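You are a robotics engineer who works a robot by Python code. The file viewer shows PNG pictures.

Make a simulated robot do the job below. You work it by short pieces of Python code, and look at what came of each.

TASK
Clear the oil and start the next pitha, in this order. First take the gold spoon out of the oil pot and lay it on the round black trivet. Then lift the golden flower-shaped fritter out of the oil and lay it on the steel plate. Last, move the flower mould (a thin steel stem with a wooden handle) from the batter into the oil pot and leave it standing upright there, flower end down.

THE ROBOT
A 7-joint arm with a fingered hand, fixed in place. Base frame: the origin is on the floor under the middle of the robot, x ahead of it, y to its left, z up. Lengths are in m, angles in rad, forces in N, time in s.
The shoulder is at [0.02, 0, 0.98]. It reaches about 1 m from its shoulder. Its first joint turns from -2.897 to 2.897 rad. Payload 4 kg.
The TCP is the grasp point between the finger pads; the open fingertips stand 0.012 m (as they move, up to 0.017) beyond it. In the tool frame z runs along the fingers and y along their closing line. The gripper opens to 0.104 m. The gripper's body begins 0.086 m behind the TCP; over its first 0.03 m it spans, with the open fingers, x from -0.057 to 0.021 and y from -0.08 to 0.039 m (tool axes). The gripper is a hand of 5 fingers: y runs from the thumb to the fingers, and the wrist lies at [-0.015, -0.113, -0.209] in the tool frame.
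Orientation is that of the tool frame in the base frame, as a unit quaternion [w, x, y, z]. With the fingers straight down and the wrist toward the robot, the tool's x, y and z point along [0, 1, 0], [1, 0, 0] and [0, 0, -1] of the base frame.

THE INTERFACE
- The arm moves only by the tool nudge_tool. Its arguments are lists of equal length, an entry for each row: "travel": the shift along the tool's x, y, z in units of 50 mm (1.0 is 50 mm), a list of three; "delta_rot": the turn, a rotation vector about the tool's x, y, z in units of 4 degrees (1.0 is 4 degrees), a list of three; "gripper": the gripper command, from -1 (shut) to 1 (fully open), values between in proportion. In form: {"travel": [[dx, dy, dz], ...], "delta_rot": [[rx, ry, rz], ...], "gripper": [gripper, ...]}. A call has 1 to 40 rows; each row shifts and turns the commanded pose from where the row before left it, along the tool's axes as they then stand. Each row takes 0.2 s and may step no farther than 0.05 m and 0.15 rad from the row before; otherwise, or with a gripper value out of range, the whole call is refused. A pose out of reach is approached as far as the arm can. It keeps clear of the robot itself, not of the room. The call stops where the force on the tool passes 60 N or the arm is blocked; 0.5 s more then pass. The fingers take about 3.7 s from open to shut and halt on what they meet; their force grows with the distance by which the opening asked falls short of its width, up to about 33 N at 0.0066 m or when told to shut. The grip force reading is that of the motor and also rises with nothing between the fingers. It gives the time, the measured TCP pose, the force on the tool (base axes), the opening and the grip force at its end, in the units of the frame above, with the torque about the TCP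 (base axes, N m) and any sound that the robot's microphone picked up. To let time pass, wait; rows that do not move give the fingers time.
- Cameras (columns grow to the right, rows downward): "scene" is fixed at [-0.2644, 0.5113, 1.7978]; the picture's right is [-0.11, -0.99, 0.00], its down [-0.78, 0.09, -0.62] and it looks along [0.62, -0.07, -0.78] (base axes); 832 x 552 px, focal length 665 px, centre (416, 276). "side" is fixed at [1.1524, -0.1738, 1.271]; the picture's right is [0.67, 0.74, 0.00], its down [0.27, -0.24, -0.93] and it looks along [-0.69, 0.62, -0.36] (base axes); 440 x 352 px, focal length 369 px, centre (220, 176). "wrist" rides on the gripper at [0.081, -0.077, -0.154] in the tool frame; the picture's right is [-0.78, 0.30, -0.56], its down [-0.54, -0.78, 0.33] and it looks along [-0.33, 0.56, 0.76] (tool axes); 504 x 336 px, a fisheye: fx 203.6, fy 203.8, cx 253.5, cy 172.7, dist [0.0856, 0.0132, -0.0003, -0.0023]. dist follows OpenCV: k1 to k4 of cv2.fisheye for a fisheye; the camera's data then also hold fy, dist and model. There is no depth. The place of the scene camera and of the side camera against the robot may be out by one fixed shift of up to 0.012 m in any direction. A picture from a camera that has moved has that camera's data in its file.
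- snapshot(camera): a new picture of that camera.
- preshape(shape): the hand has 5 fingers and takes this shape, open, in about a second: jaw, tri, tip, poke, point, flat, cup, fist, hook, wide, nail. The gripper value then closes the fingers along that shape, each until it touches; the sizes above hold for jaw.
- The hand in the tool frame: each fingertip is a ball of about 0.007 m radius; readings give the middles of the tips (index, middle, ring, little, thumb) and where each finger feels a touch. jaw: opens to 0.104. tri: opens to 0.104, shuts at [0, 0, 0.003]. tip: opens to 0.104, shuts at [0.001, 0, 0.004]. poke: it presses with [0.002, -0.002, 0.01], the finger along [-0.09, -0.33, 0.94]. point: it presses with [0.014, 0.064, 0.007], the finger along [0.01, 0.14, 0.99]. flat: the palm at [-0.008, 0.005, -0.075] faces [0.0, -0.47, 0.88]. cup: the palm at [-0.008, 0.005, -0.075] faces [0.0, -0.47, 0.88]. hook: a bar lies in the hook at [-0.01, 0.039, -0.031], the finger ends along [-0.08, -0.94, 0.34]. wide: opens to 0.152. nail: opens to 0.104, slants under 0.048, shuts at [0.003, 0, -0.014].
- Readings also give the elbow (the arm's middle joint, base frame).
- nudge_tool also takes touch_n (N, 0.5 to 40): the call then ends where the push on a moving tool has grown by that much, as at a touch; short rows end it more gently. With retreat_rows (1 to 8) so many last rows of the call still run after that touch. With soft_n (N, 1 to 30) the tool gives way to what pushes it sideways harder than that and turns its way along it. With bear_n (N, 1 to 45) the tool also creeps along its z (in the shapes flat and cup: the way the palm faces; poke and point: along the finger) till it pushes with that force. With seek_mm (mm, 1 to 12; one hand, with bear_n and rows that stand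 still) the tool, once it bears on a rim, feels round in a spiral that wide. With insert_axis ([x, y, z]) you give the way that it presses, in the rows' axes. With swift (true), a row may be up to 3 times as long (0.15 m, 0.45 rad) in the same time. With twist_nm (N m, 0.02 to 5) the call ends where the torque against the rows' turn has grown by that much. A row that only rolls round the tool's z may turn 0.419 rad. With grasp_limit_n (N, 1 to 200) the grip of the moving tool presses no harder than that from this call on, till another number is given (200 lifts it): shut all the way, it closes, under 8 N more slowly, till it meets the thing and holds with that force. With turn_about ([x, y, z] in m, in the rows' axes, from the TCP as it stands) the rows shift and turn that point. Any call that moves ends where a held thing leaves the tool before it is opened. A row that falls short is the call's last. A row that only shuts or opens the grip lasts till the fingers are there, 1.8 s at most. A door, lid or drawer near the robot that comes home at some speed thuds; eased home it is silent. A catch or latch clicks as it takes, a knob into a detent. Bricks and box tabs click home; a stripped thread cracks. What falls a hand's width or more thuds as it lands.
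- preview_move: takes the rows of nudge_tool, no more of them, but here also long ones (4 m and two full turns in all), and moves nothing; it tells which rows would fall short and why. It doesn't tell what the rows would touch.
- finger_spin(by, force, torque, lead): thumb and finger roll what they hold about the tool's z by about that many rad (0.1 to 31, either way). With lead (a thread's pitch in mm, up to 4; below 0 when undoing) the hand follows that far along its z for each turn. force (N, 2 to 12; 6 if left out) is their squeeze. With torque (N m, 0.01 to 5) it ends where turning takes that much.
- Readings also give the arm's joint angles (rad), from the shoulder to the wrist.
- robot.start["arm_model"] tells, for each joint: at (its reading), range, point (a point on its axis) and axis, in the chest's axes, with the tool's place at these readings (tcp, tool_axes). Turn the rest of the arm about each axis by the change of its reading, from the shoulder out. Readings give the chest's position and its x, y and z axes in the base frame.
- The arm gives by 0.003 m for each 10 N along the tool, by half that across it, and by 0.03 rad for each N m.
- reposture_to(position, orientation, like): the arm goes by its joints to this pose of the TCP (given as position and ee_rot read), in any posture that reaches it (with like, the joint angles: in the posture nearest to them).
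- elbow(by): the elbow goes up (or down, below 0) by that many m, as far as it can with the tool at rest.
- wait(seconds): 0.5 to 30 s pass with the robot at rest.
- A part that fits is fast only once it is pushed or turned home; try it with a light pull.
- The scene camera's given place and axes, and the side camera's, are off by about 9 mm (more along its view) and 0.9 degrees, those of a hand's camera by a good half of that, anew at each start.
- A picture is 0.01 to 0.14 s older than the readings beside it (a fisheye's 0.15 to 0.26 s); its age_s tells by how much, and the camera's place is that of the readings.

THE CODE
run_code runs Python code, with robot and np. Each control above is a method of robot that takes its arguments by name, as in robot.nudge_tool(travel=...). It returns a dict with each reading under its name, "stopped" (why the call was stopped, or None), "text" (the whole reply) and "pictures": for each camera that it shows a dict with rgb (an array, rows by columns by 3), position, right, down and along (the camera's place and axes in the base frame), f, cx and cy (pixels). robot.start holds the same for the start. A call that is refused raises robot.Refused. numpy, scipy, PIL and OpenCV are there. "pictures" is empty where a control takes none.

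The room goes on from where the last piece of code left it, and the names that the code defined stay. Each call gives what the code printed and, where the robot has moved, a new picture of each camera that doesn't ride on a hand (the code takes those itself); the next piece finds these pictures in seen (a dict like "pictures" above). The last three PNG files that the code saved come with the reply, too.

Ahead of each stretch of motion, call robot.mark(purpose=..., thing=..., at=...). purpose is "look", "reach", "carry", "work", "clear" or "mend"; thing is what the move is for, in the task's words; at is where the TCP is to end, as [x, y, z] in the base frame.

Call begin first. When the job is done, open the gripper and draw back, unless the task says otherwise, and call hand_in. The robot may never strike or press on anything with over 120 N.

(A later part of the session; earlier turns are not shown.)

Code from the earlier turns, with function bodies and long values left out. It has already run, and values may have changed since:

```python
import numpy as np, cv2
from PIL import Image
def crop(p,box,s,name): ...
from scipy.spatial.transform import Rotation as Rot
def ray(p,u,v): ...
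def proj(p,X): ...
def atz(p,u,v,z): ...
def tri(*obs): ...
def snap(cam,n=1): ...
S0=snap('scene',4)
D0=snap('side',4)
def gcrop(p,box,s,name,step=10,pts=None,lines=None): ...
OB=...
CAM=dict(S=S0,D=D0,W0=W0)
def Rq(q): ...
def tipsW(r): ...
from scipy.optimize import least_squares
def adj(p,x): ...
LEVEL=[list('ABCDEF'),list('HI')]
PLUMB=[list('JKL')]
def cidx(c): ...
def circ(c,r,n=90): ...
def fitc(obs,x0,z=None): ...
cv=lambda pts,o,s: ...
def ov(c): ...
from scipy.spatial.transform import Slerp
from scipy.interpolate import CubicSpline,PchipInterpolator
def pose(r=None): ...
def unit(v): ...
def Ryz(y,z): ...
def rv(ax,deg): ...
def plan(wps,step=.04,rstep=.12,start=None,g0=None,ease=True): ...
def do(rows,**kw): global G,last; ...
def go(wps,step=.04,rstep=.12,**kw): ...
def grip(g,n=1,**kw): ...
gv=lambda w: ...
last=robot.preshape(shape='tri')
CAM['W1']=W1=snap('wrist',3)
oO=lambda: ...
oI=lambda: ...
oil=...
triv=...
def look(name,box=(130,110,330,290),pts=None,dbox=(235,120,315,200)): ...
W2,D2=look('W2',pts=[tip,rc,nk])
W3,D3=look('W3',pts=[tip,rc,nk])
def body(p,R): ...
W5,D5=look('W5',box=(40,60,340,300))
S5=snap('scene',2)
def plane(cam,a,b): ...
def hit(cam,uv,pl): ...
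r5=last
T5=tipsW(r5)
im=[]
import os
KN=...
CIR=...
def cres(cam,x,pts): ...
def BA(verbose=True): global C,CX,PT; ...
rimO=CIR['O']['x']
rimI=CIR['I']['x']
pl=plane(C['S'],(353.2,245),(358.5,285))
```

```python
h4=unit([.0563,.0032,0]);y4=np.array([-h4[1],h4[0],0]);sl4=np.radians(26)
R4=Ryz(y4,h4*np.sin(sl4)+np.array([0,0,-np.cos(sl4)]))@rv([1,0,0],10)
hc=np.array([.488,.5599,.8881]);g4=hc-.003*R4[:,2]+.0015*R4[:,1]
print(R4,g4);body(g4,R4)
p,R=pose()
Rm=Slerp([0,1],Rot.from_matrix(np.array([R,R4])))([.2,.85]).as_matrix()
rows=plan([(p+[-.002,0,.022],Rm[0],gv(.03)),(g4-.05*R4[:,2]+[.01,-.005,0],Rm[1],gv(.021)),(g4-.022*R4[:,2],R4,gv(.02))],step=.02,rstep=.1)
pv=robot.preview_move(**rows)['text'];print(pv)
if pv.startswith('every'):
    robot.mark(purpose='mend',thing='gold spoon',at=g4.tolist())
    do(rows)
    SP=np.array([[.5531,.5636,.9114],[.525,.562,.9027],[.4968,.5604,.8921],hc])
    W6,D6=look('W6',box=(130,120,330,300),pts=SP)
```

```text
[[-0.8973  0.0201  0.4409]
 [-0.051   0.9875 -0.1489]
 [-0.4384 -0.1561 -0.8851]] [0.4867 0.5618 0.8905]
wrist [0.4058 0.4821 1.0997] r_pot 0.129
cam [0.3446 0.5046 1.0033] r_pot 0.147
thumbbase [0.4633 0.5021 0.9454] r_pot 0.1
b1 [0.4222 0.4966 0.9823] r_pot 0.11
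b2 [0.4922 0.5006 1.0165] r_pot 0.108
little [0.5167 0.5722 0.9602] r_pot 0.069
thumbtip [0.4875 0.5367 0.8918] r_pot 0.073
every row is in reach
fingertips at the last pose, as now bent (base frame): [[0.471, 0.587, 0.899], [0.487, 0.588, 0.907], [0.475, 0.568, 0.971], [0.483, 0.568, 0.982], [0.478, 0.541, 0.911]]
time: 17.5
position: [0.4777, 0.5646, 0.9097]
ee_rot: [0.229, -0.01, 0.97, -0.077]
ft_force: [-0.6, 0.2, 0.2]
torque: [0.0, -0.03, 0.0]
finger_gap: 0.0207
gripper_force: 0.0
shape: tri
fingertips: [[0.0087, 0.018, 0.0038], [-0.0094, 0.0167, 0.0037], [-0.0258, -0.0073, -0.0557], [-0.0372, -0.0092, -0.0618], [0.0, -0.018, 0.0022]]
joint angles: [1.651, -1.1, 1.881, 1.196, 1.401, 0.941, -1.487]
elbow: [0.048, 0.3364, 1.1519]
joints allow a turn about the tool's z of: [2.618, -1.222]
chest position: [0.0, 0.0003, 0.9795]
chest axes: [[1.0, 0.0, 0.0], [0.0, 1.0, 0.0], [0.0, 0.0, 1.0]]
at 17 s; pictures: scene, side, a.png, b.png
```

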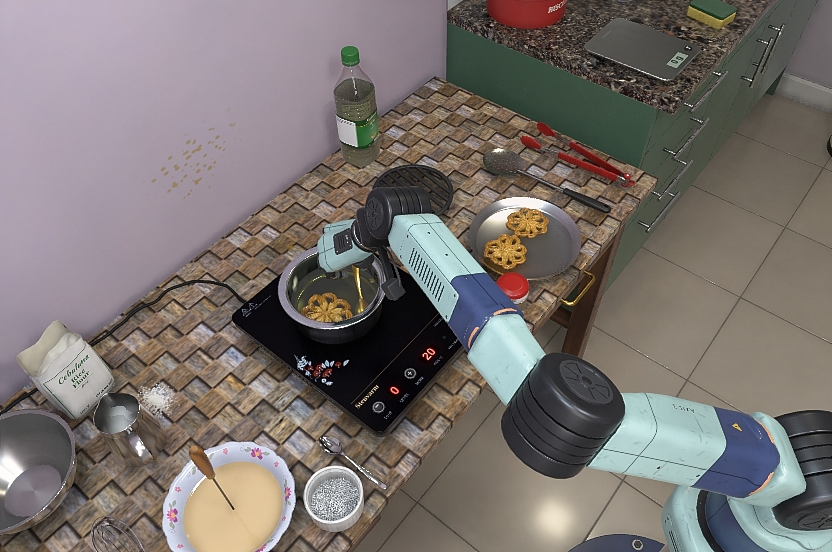

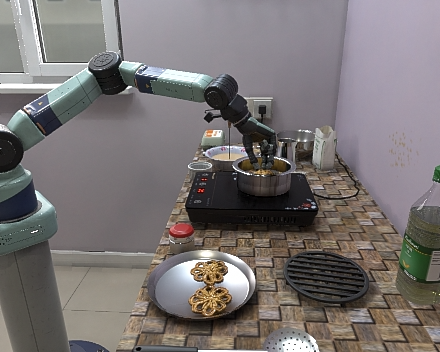

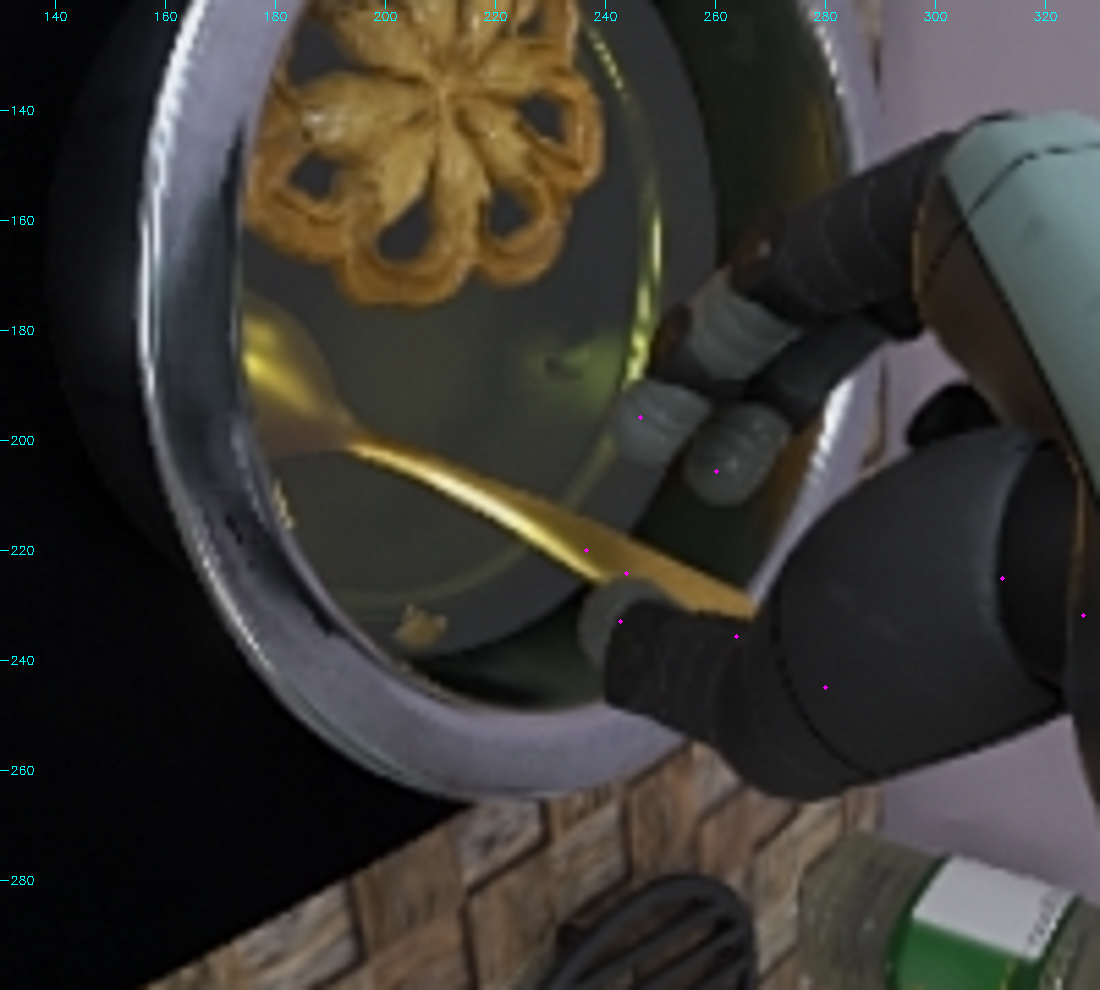

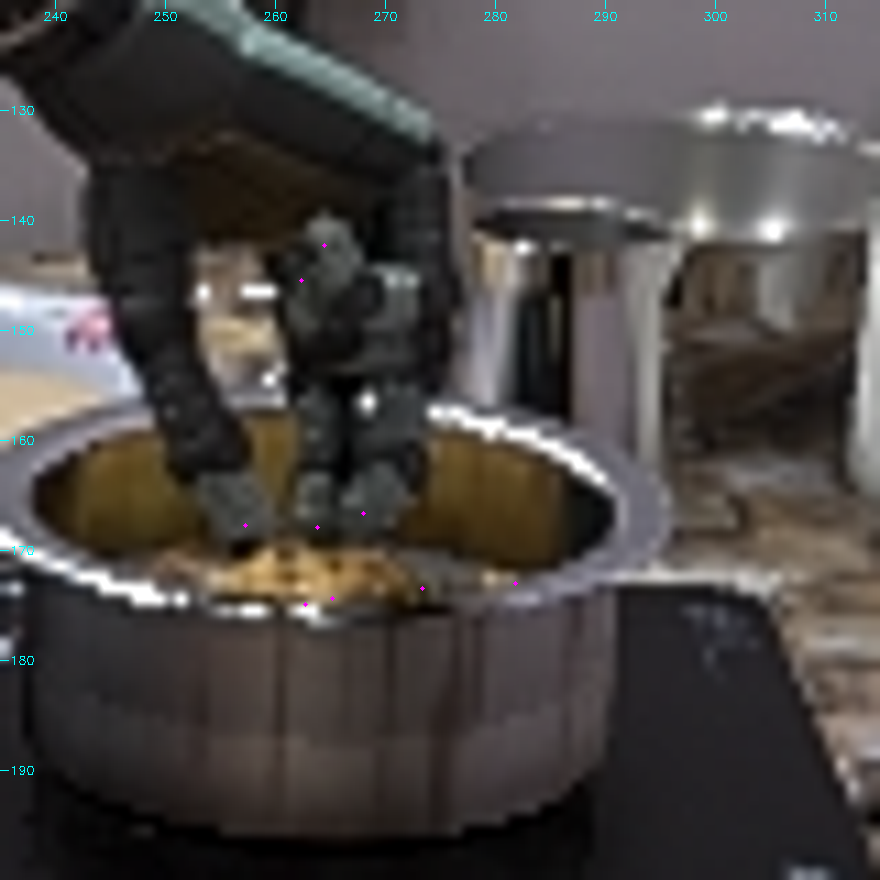

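```python
go([(g4+[0,.0003,.0003],R4,gv(.02))],step=.006,touch_n=4)
if last['stopped'] is None:
    grip(-1,2,grasp_limit_n=6)
W7,D7=look('W7',box=(130,120,330,300),pts=SP)
```

```text
time: 19.0
position: [0.4867, 0.5633, 0.8893]
ee_rot: [0.224, -0.01, 0.972, -0.076]
ft_force: [0.0, -0.3, -0.6]
torque: [-0.03, -0.02, 0.01]
finger_gap: 0.0207
gripper_force: 0.1
shape: tri
fingertips: [[0.0087, 0.018, 0.0038], [-0.0094, 0.0167, 0.0037], [-0.0258, -0.0073, -0.0557], [-0.0372, -0.0092, -0.0618], [0.0, -0.018, 0.0022]]
joint angles: [1.679, -1.124, 1.909, 1.189, 1.429, 0.925, -1.511]
elbow: [0.0555, 0.3387, 1.1446]
joints allow a turn about the tool's z of: [2.618, -1.222]
chest position: [0.0, 0.0003, 0.9795]
chest axes: [[1.0, 0.0, 0.0], [0.0, 1.0, 0.0], [0.0, 0.0, 1.0]]
time: 20.8
position: [0.4866, 0.5633, 0.8895]
ee_rot: [0.224, -0.009, 0.972, -0.076]
ft_force: [0.3, 0.5, 0.3]
mean force: [-0.22, 0.23, 0.38]
torque: [0.01, 0.02, 0.0]
finger_gap: 0.0047
gripper_force: 5.9
shape: tri
fingertips: [[0.01, 0.0072, 0.0045], [-0.008, 0.0092, 0.0042], [-0.0249, -0.0075, -0.062], [-0.0368, -0.0072, -0.0679], [0.0, -0.0129, 0.003]]
touch: [[0.0087, 0.0026, 0.0048], [-0.0081, 0.0031, 0.0036], -, -, [-0.0005, -0.0073, 0.0029]]
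joint angles: [1.679, -1.124, 1.909, 1.189, 1.429, 0.925, -1.511]
elbow: [0.0555, 0.3387, 1.1446]
joints allow a turn about the tool's z of: [2.618, -1.222]
chest position: [0.0, 0.0003, 0.9795]
chest axes: [[1.0, 0.0, 0.0], [0.0, 1.0, 0.0], [0.0, 0.0, 1.0]]
at 21 s; pictures: scene, side, a.png, b.png
```

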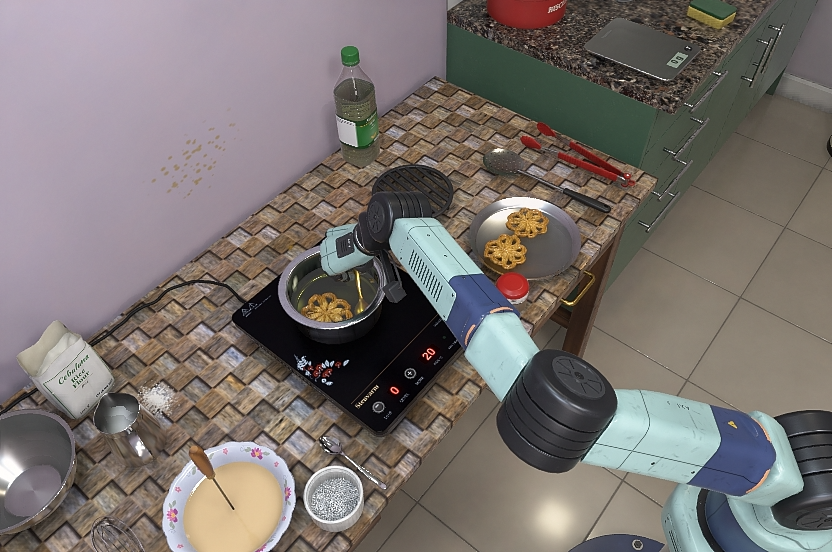

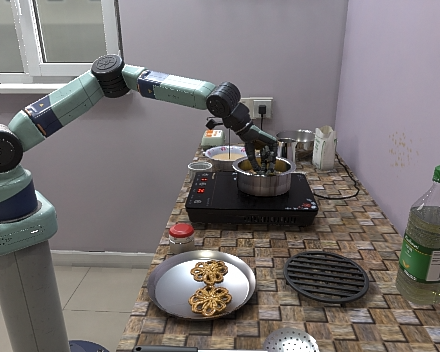

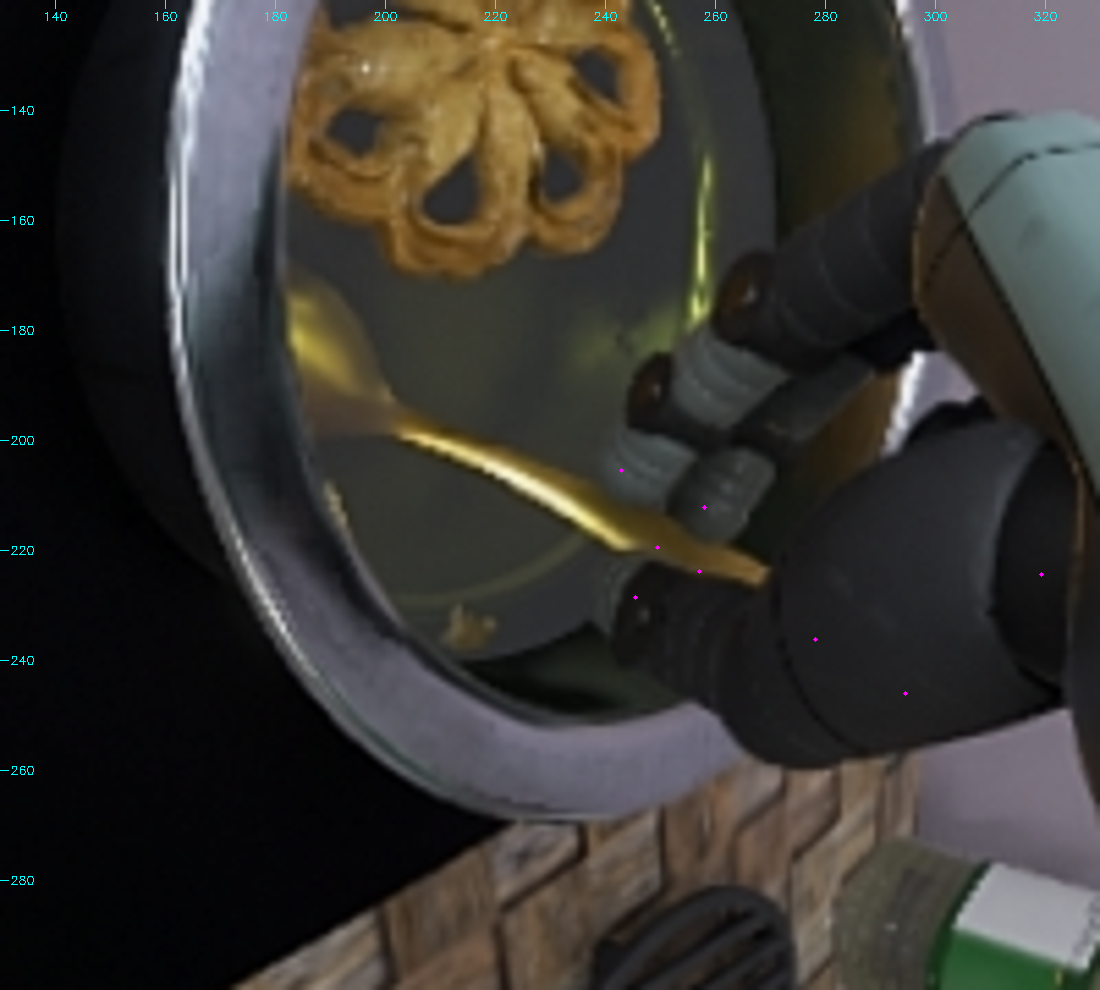

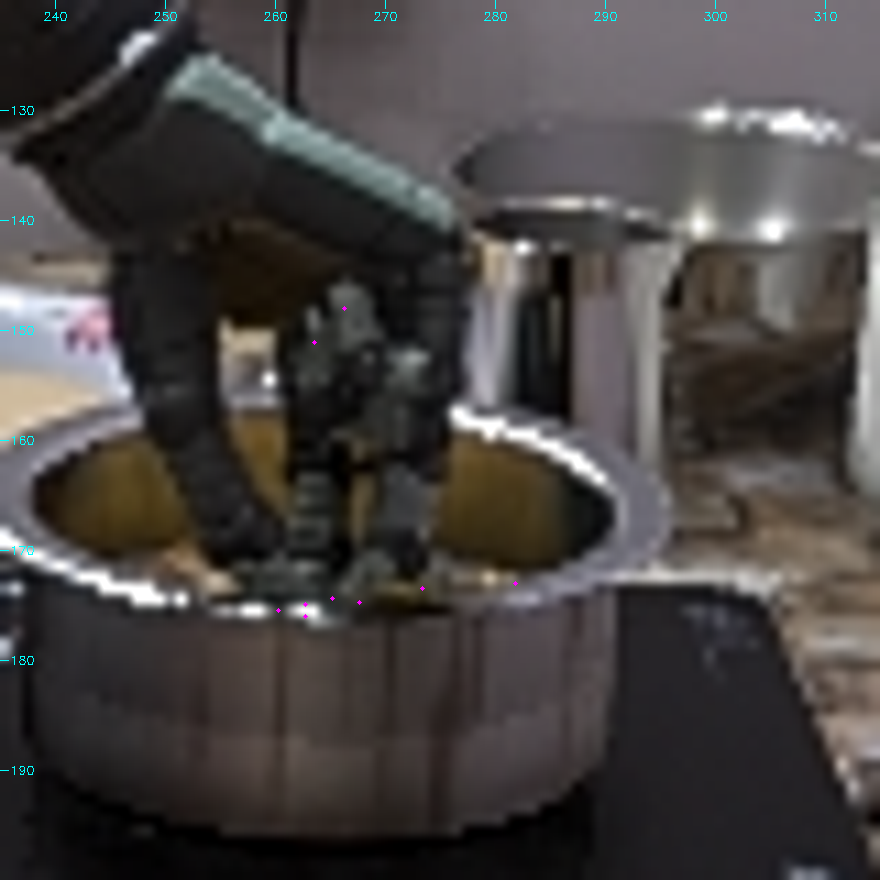

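```python
pg,Rg=pose()
# spoon points in the tool frame: handle tip, bowl bottom, bowl tip
spT=(np.array([[.5531,.5636,.9104],[.428,.557,.835],[.405,.556,.831]])-pg)@Rg;print(spT)
up=pg+[.03,0,.105]
robot.mark(purpose='carry',thing='gold spoon',at=up.tolist())
go([(pg+[.014,0,.035],None),(up,None)],step=[.009,.018])
W8,D8=look('W8',box=(130,120,330,300),pts=pose()[0]+spT@pose()[1].T,dbox=(220,100,320,200))
triv,e=fitc([(C['S'],cv([(88,340),(413,325),(255,217),(245,451)],(350,110),4)),
 (C['D'],cv([(613,705),(958,745),(750,624),(825,832)],(130,95),4))],triv);print(triv,e)
gcrop(D0,(275,240,380,315),11,'c.png',10,lines=[proj(C['D'],circ([triv[0],triv[1],z],.086)) for z in (triv[2]+.003,)])
```

```text
[[-0.0689 -0.0018  0.0104]
 [ 0.0767  0.0011  0.0237]
 [ 0.0992  0.0003  0.0174]]
time: 23.0
position: [0.5114, 0.5629, 0.9679]
ee_rot: [0.224, -0.009, 0.972, -0.076]
ft_force: [-0.8, -0.2, 0.7]
torque: [-0.02, 0.0, 0.01]
finger_gap: 0.0
gripper_force: 3.2
shape: tri
fingertips: [[0.0084, 0.0039, 0.0041], [-0.008, 0.0037, 0.0042], [-0.0244, -0.0077, -0.0559], [-0.0354, -0.0088, -0.062], [0.0003, -0.0069, 0.0041]]
joint angles: [1.765, -1.072, 1.855, 1.021, 1.346, 1.059, -1.405]
elbow: [0.0847, 0.3286, 1.1622]
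joints allow a turn about the tool's z of: [2.443, -0.873]
chest position: [0.0, 0.0003, 0.9795]
chest axes: [[1.0, 0.0, 0.0], [0.0, 1.0, 0.0], [0.0, 0.0, 1.0]]
stopped in row 9: the held thing left the tool; the commanded pose is now the measured one
[0.7913 0.4356 0.7753 0.0902] 0.7740827666597806
at 23 s; pictures: scene, side, a.png, b.png, c.png
```

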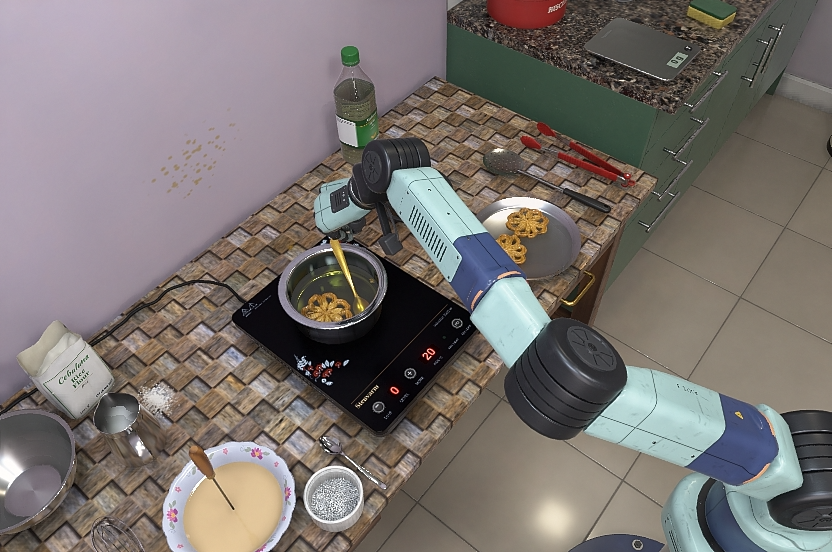

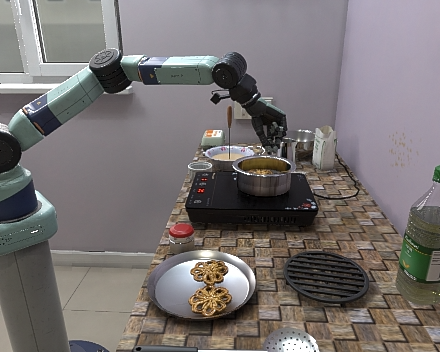

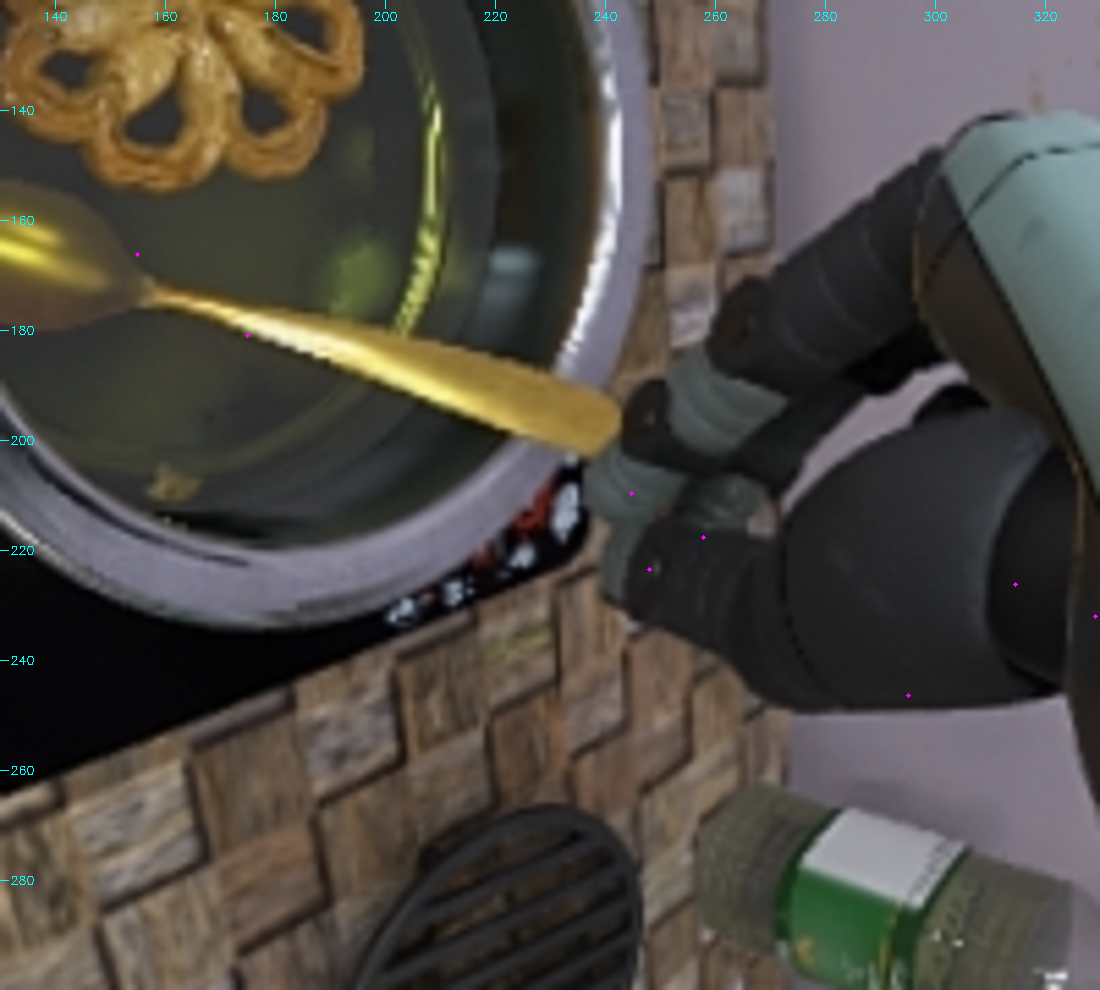

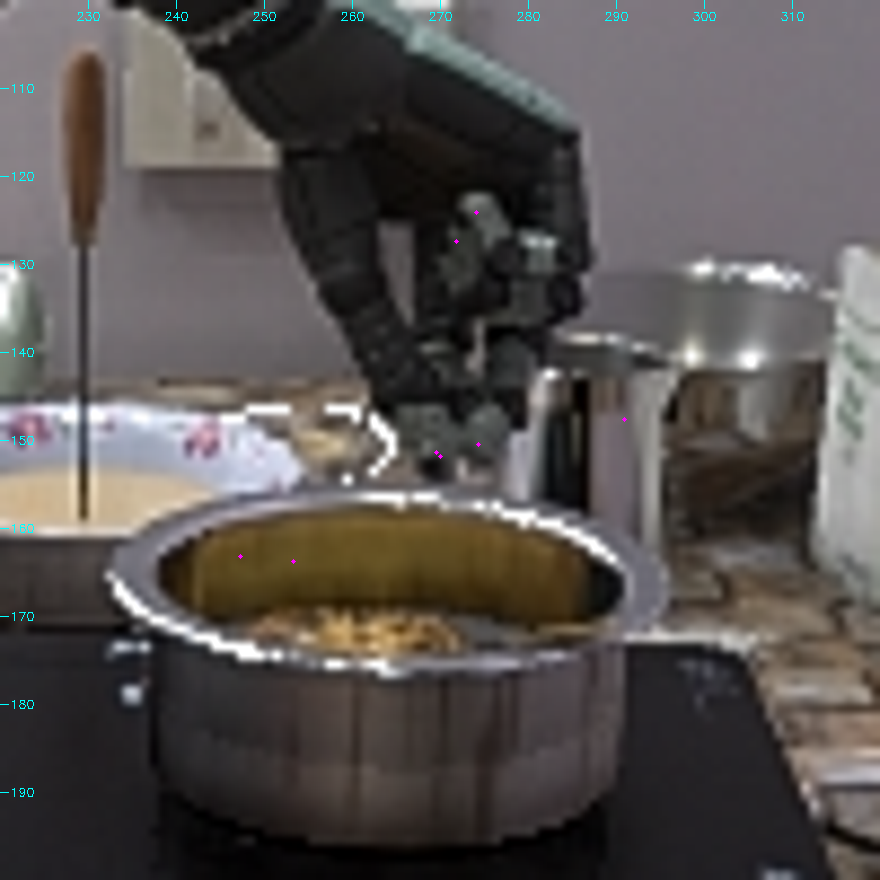

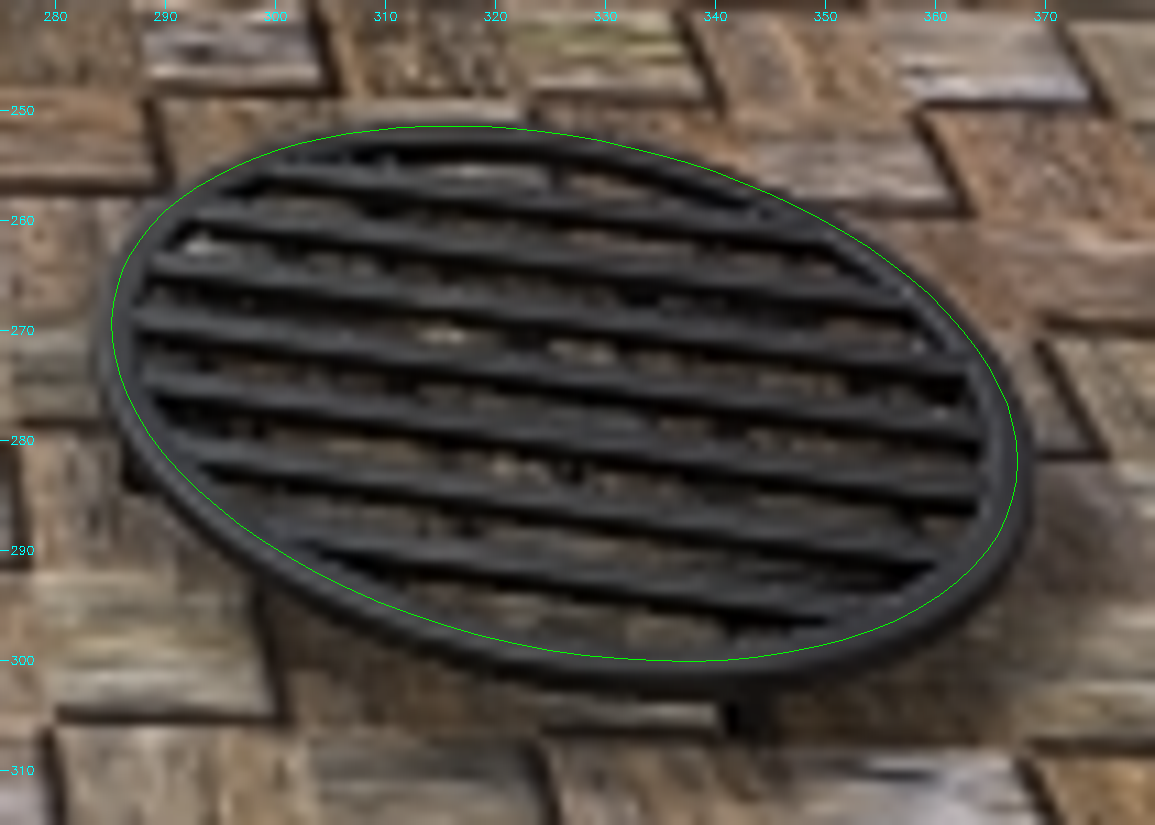

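```python
S8=snap('scene',3)
gcrop(S8,(315,228,380,320),12,'a.png',5)
gcrop(W8,(100,130,260,230),8,'b.png',10,lines=[proj(C['W8'],circ(x[:3],x[3],300)) for x in (rimO,rimI)])
# profile from the edge-on picture W3
A=atz(C['W3'],271,218,.938);B=atz(C['W3'],84,166,.838);o=C['W3']['position']
e=unit(B-A);n=unit(np.cross(A-o,B-o));m=np.cross(e,n);print(A,B,np.linalg.norm(A-B))
prof=[]
for uv,w in[((271,218),0),((250,209.3),.008),((220,197.5),.007),((200,191),.006),((180,186.6),.004),((165,185.4),.003),((150,186.2),.003),((141,185.5),.005),((120,178.5),.017),((100,172.5),.014),((84,166),0)]:
    mm=m*np.sign(np.dot(o-A,m));q=hit(C['W3'],uv,(A+mm*w,m));prof.append([np.dot(q-A,e),np.dot(q-A,n)])
prof=np.array(prof);print(prof)
q=hit(C['W3'],(120,186.5),(A,m));print('bowl bottom',np.dot(q-A,e),np.dot(q-A,n))
oil,e_=fitc([(C['W1'],cv([(440,213),(755,560),(700,370),(640,860)],(40,50),5)),(C['S'],cv([(380,487),(150,548),(560,515)],(300,215),10)),(C['D'],[(261,169)]),(C['W3'],cv([(460,132),(820,550)],(0,0),4)),(C['W6'],[(260.3,165)])],[.454,.6,.856,.078]);print(oil,e_)
gcrop(D8,(250,155,300,190),20,'c.png',5)
```

```text
[0.54   0.5323 0.938 ] [0.4196 0.5655 0.838 ] 0.1599595933614713
[[ 0.      0.    ]
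 [ 0.0247  0.003 ]
 [ 0.0512  0.0062]
 [ 0.0676  0.007 ]
 [ 0.0832  0.0062]
 [ 0.0945  0.0039]
 [ 0.1052  0.0002]
 [ 0.1115 -0.0012]
 [ 0.1249 -0.0007]
 [ 0.1408 -0.0009]
 [ 0.16    0.    ]]
bowl bottom 0.12767283083924436 -0.006528712258959187
[0.4542 0.6009 0.8587 0.0795] 0.604442676867998
at 23 s; pictures: a.png, b.png, c.png
```

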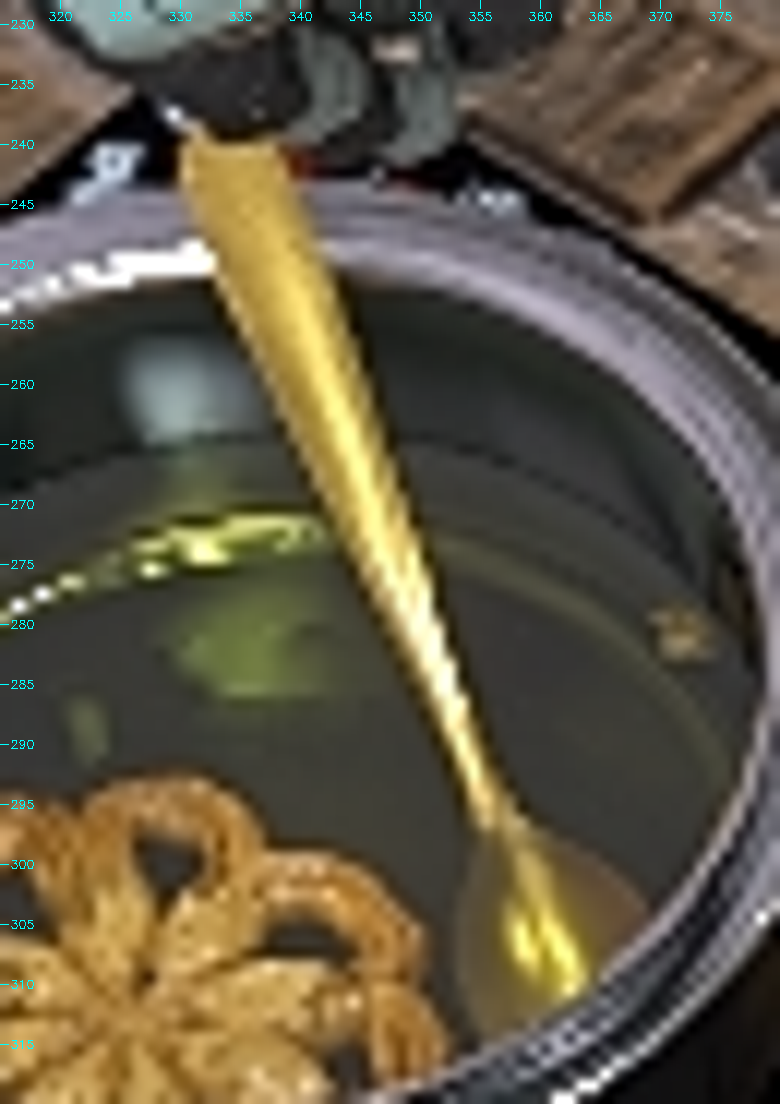

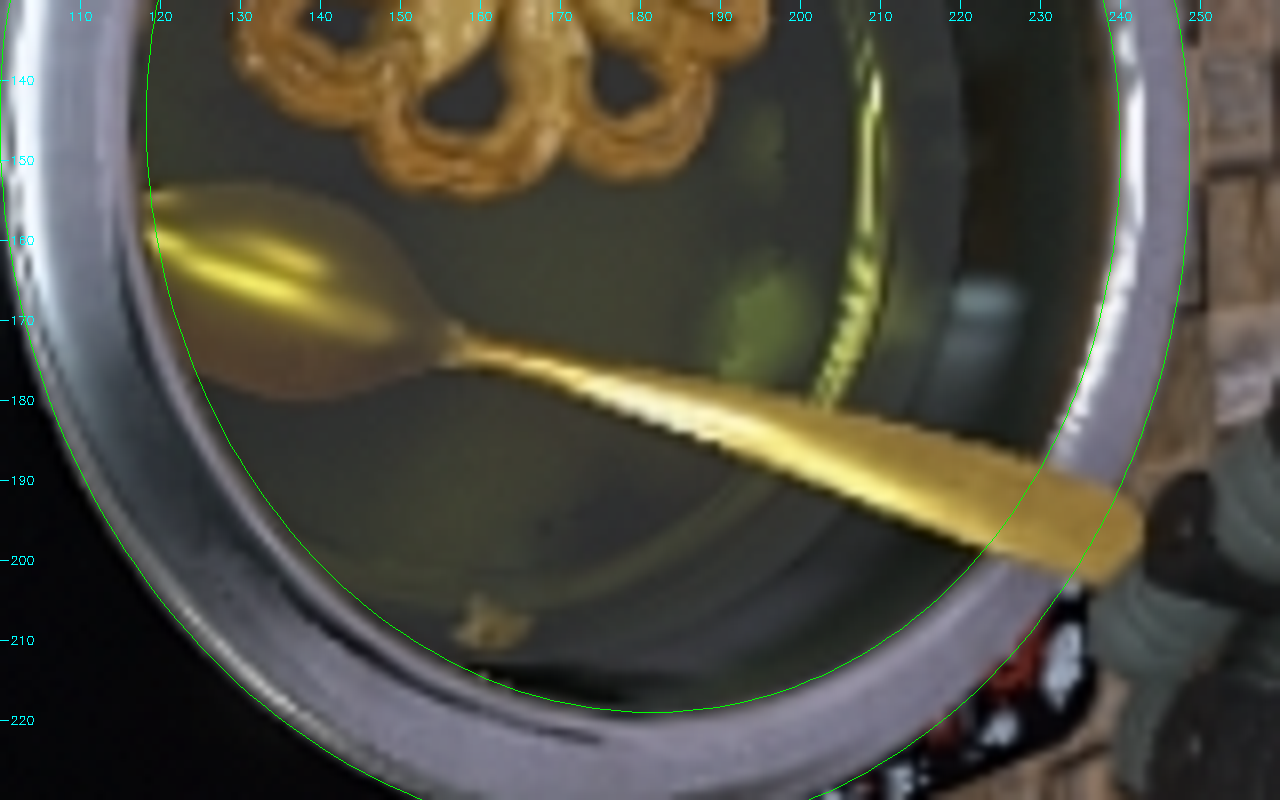

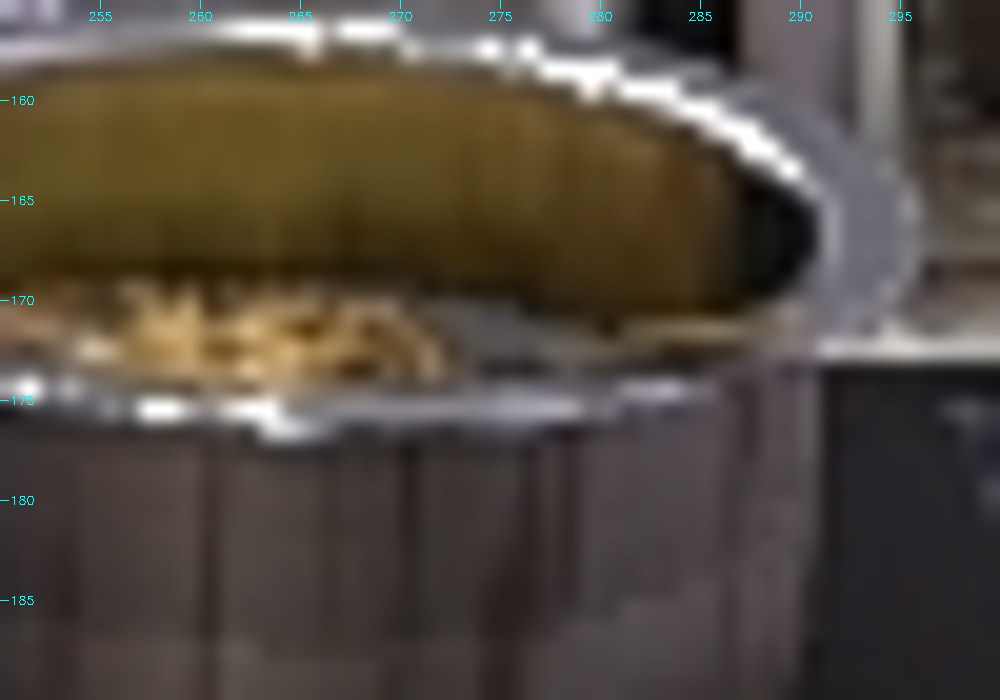

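```python
tp,e_=tri((C['W8'],243,198),(C['D'],290.3,171.3));print(tp,e_,proj(C['S'],tp))
rcs=atz(C['S'],337.8,250.5,.9015);rcw=atz(C['W8'],227.5,193.5,.9015);print(rcs,rcw,np.linalg.norm(rcs[:2]-rimI[:2]))
e1=atz(C['S'],356.8,297,.859);e2=atz(C['W8'],156.8,173,.859);print(e1,e2)
def place(tp,en,k=1.05):
    pr=prof*k;f=PchipInterpolator(pr[:,0],pr[:,1]);L=np.linalg.norm(en-tp)
    e=unit(en-tp);n=unit(np.array([0,0,1.])-e[2]*e)
    return lambda s:tp+e*s+n*(f(s)-f(L)*s/L),L
f2,L2=place(np.array([.5531,.5636,.9114]),atz(C['S'],360.7,298.7,.859));print('state2',L2,[f2(s) for s in(.029,.059,.069)])
f3,L3=place(tp,(e1+e2)/2);print(L3)
for s in (.02,.06,.07,.08,.085,.09,.1,.11,.135,.168):
    d=f3(s-.009)-f3(min(s+.009,.168));print(s,f3(s),np.degrees(np.arcsin(d[2]/np.linalg.norm(d))).round(1))
pts=np.array([f3(s) for s in np.arange(0,.17,.01)])
gcrop(S8,(315,228,380,320),12,'a.png',5,pts=proj(C['S'],pts))
gcrop(W8,(100,130,260,230),8,'b.png',10,pts=proj(C['W8'],pts))
```

```text
[0.5527 0.6007 0.907 ] [0.0002, 0.0002] [331.5273 238.9244]
[0.5285 0.5906 0.9015] [0.5292 0.5917 0.9015] 0.07471682435446643
[0.4532 0.5638 0.859 ] [0.4554 0.5645 0.859 ]
state2 0.11699057162888853 [array([0.5255, 0.5619, 0.9018]), array([0.4971, 0.5601, 0.8917]), array([0.4879, 0.5595, 0.8877])]
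0.11536760373927554
0.02 [0.5346 0.594  0.901 ] 17.1
0.06 [0.4986 0.5806 0.8888] 20.7
0.07 [0.4899 0.5774 0.8851] 23.6
0.08 [0.4814 0.5742 0.8808] 27.3
0.085 [0.4773 0.5727 0.8784] 29.9
0.09 [0.4732 0.5712 0.8759] 32.9
0.1 [0.4655 0.5683 0.8698] 40.7
0.11 [0.4584 0.5657 0.8625] 39.0
0.135 [0.4374 0.5579 0.8513] 24.0
0.168 [0.4088 0.5472 0.8386] 20.2
at 23 s; pictures: a.png, b.png
```

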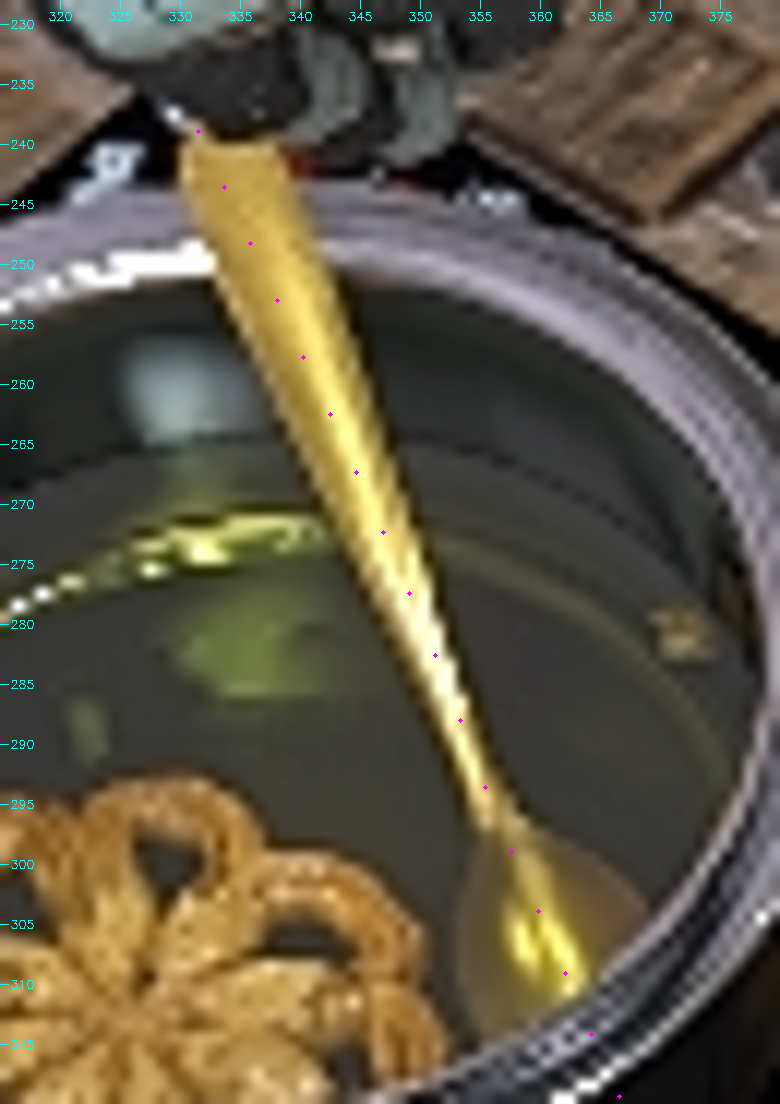

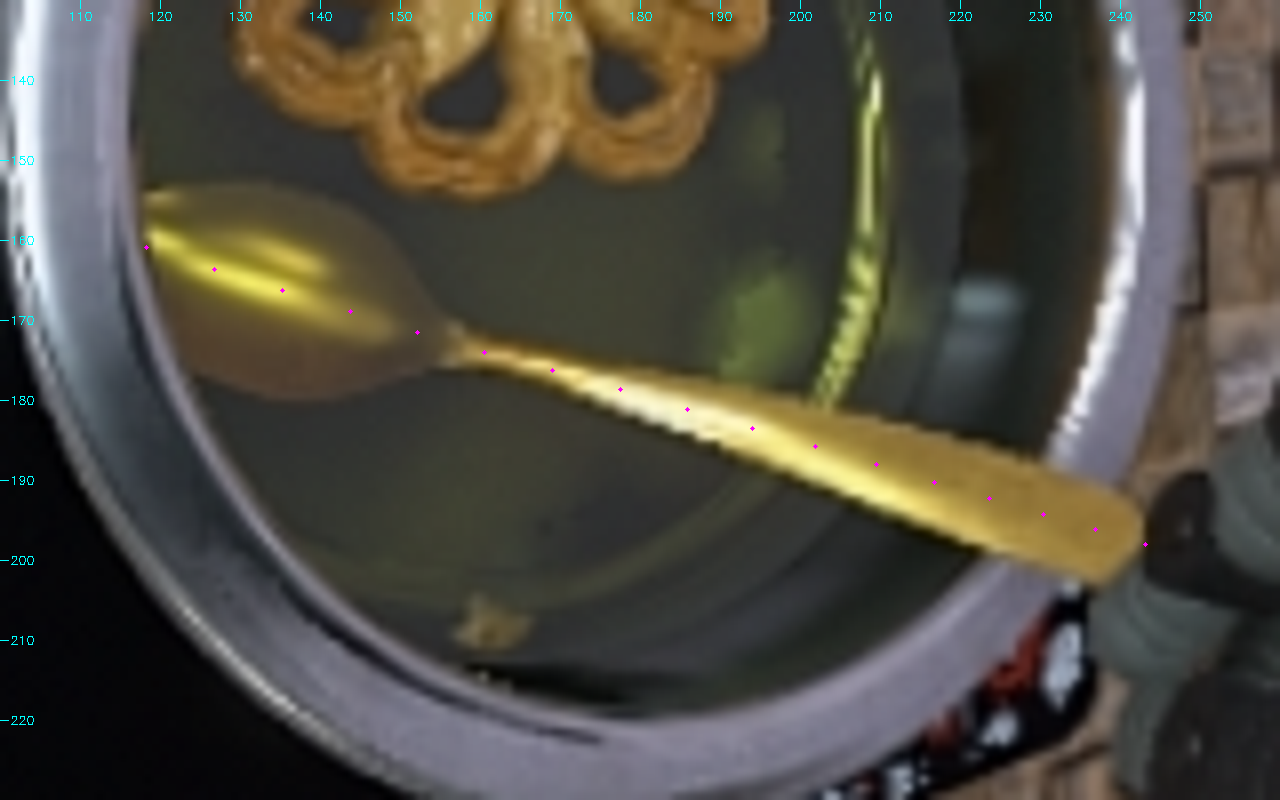

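```python
s0=.089;hc=(2*f3(s0)+f3(s0-.009)+f3(s0+.009))/4+[0,0,.0003];d=unit(f3(s0-.009)-f3(s0+.009))
h5=unit([d[0],d[1],0]);y5=np.array([-h5[1],h5[0],0]);sl5=np.arcsin(d[2])
R5=Ryz(y5,h5*np.sin(sl5)+np.array([0,0,-np.cos(sl5)]))@rv([1,0,0],8)
g5=hc-.003*R5[:,2];print(g5,np.degrees(sl5));body(g5,R5)
robot.mark(purpose='mend',thing='gold spoon',at=g5.tolist())
go([(g5-.05*R5[:,2]+[.008,0,0],R5,gv(.017)),(g5-.018*R5[:,2],R5,gv(.017))],step=.018)
go([(g5,R5,gv(.017))],step=.006,touch_n=4)
p,R=pose();print('handle in tool',(hc-p)@R, d@R)
W9,D9=look('W9',box=(150,130,310,270),pts=pts)
```

```text
[0.4725 0.5714 0.879 ] 32.299016817640954
wrist [0.4017 0.4567 1.0753] r_pot 0.155
cam [0.3456 0.4657 0.9737] r_pot 0.174
thumbbase [0.464  0.5038 0.9289] r_pot 0.099
b1 [0.4234 0.4835 0.9609] r_pot 0.123
b2 [0.4852 0.5064 1.0026] r_pot 0.1
little [0.4912 0.5857 0.9519] r_pot 0.04
thumbtip [0.481  0.5477 0.8794] r_pot 0.06
time: 25.0
position: [0.4624, 0.5684, 0.8925]
ee_rot: [0.285, -0.15, 0.947, -0.018]
ft_force: [-0.1, 0.7, -0.1]
torque: [0.0, 0.01, -0.01]
finger_gap: 0.0182
gripper_force: 0.1
shape: tri
fingertips: [[0.009, 0.0157, 0.004], [-0.0083, 0.0165, 0.0027], [-0.0239, -0.0068, -0.0544], [-0.0363, -0.0082, -0.0621], [-0.0004, -0.0158, 0.0035]]
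joint angles: [1.651, -1.016, 2.019, 1.339, 1.574, 0.883, -2.025]
elbow: [0.0498, 0.3212, 1.1846]
joints allow a turn about the tool's z of: [3.316, -1.745]
chest position: [0.0, 0.0003, 0.9795]
chest axes: [[1.0, 0.0, 0.0], [0.0, 1.0, 0.0], [0.0, 0.0, 1.0]]
time: 26.1
position: [0.4702, 0.571, 0.882]
ee_rot: [0.284, -0.15, 0.947, -0.018]
ft_force: [0.1, -0.6, -0.5]
torque: [0.01, 0.0, -0.03]
finger_gap: 0.0182
gripper_force: 0.0
shape: tri
fingertips: [[0.009, 0.0157, 0.004], [-0.0083, 0.0165, 0.0027], [-0.0239, -0.0068, -0.0544], [-0.0363, -0.0082, -0.0621], [-0.0004, -0.0158, 0.0035]]
joint angles: [1.679, -1.042, 2.037, 1.312, 1.593, 0.88, -2.033]
elbow: [0.0579, 0.3257, 1.1703]
joints allow a turn about the tool's z of: [3.142, -1.745]
chest position: [0.0, 0.0003, 0.9795]
chest axes: [[1.0, 0.0, 0.0], [0.0, 1.0, 0.0], [0.0, 0.0, 1.0]]
handle in tool [-0.0003  0.0001  0.0068] [-1.      0.0003 -0.0024]
at 26 s; pictures: scene, side, a.png, b.png
```

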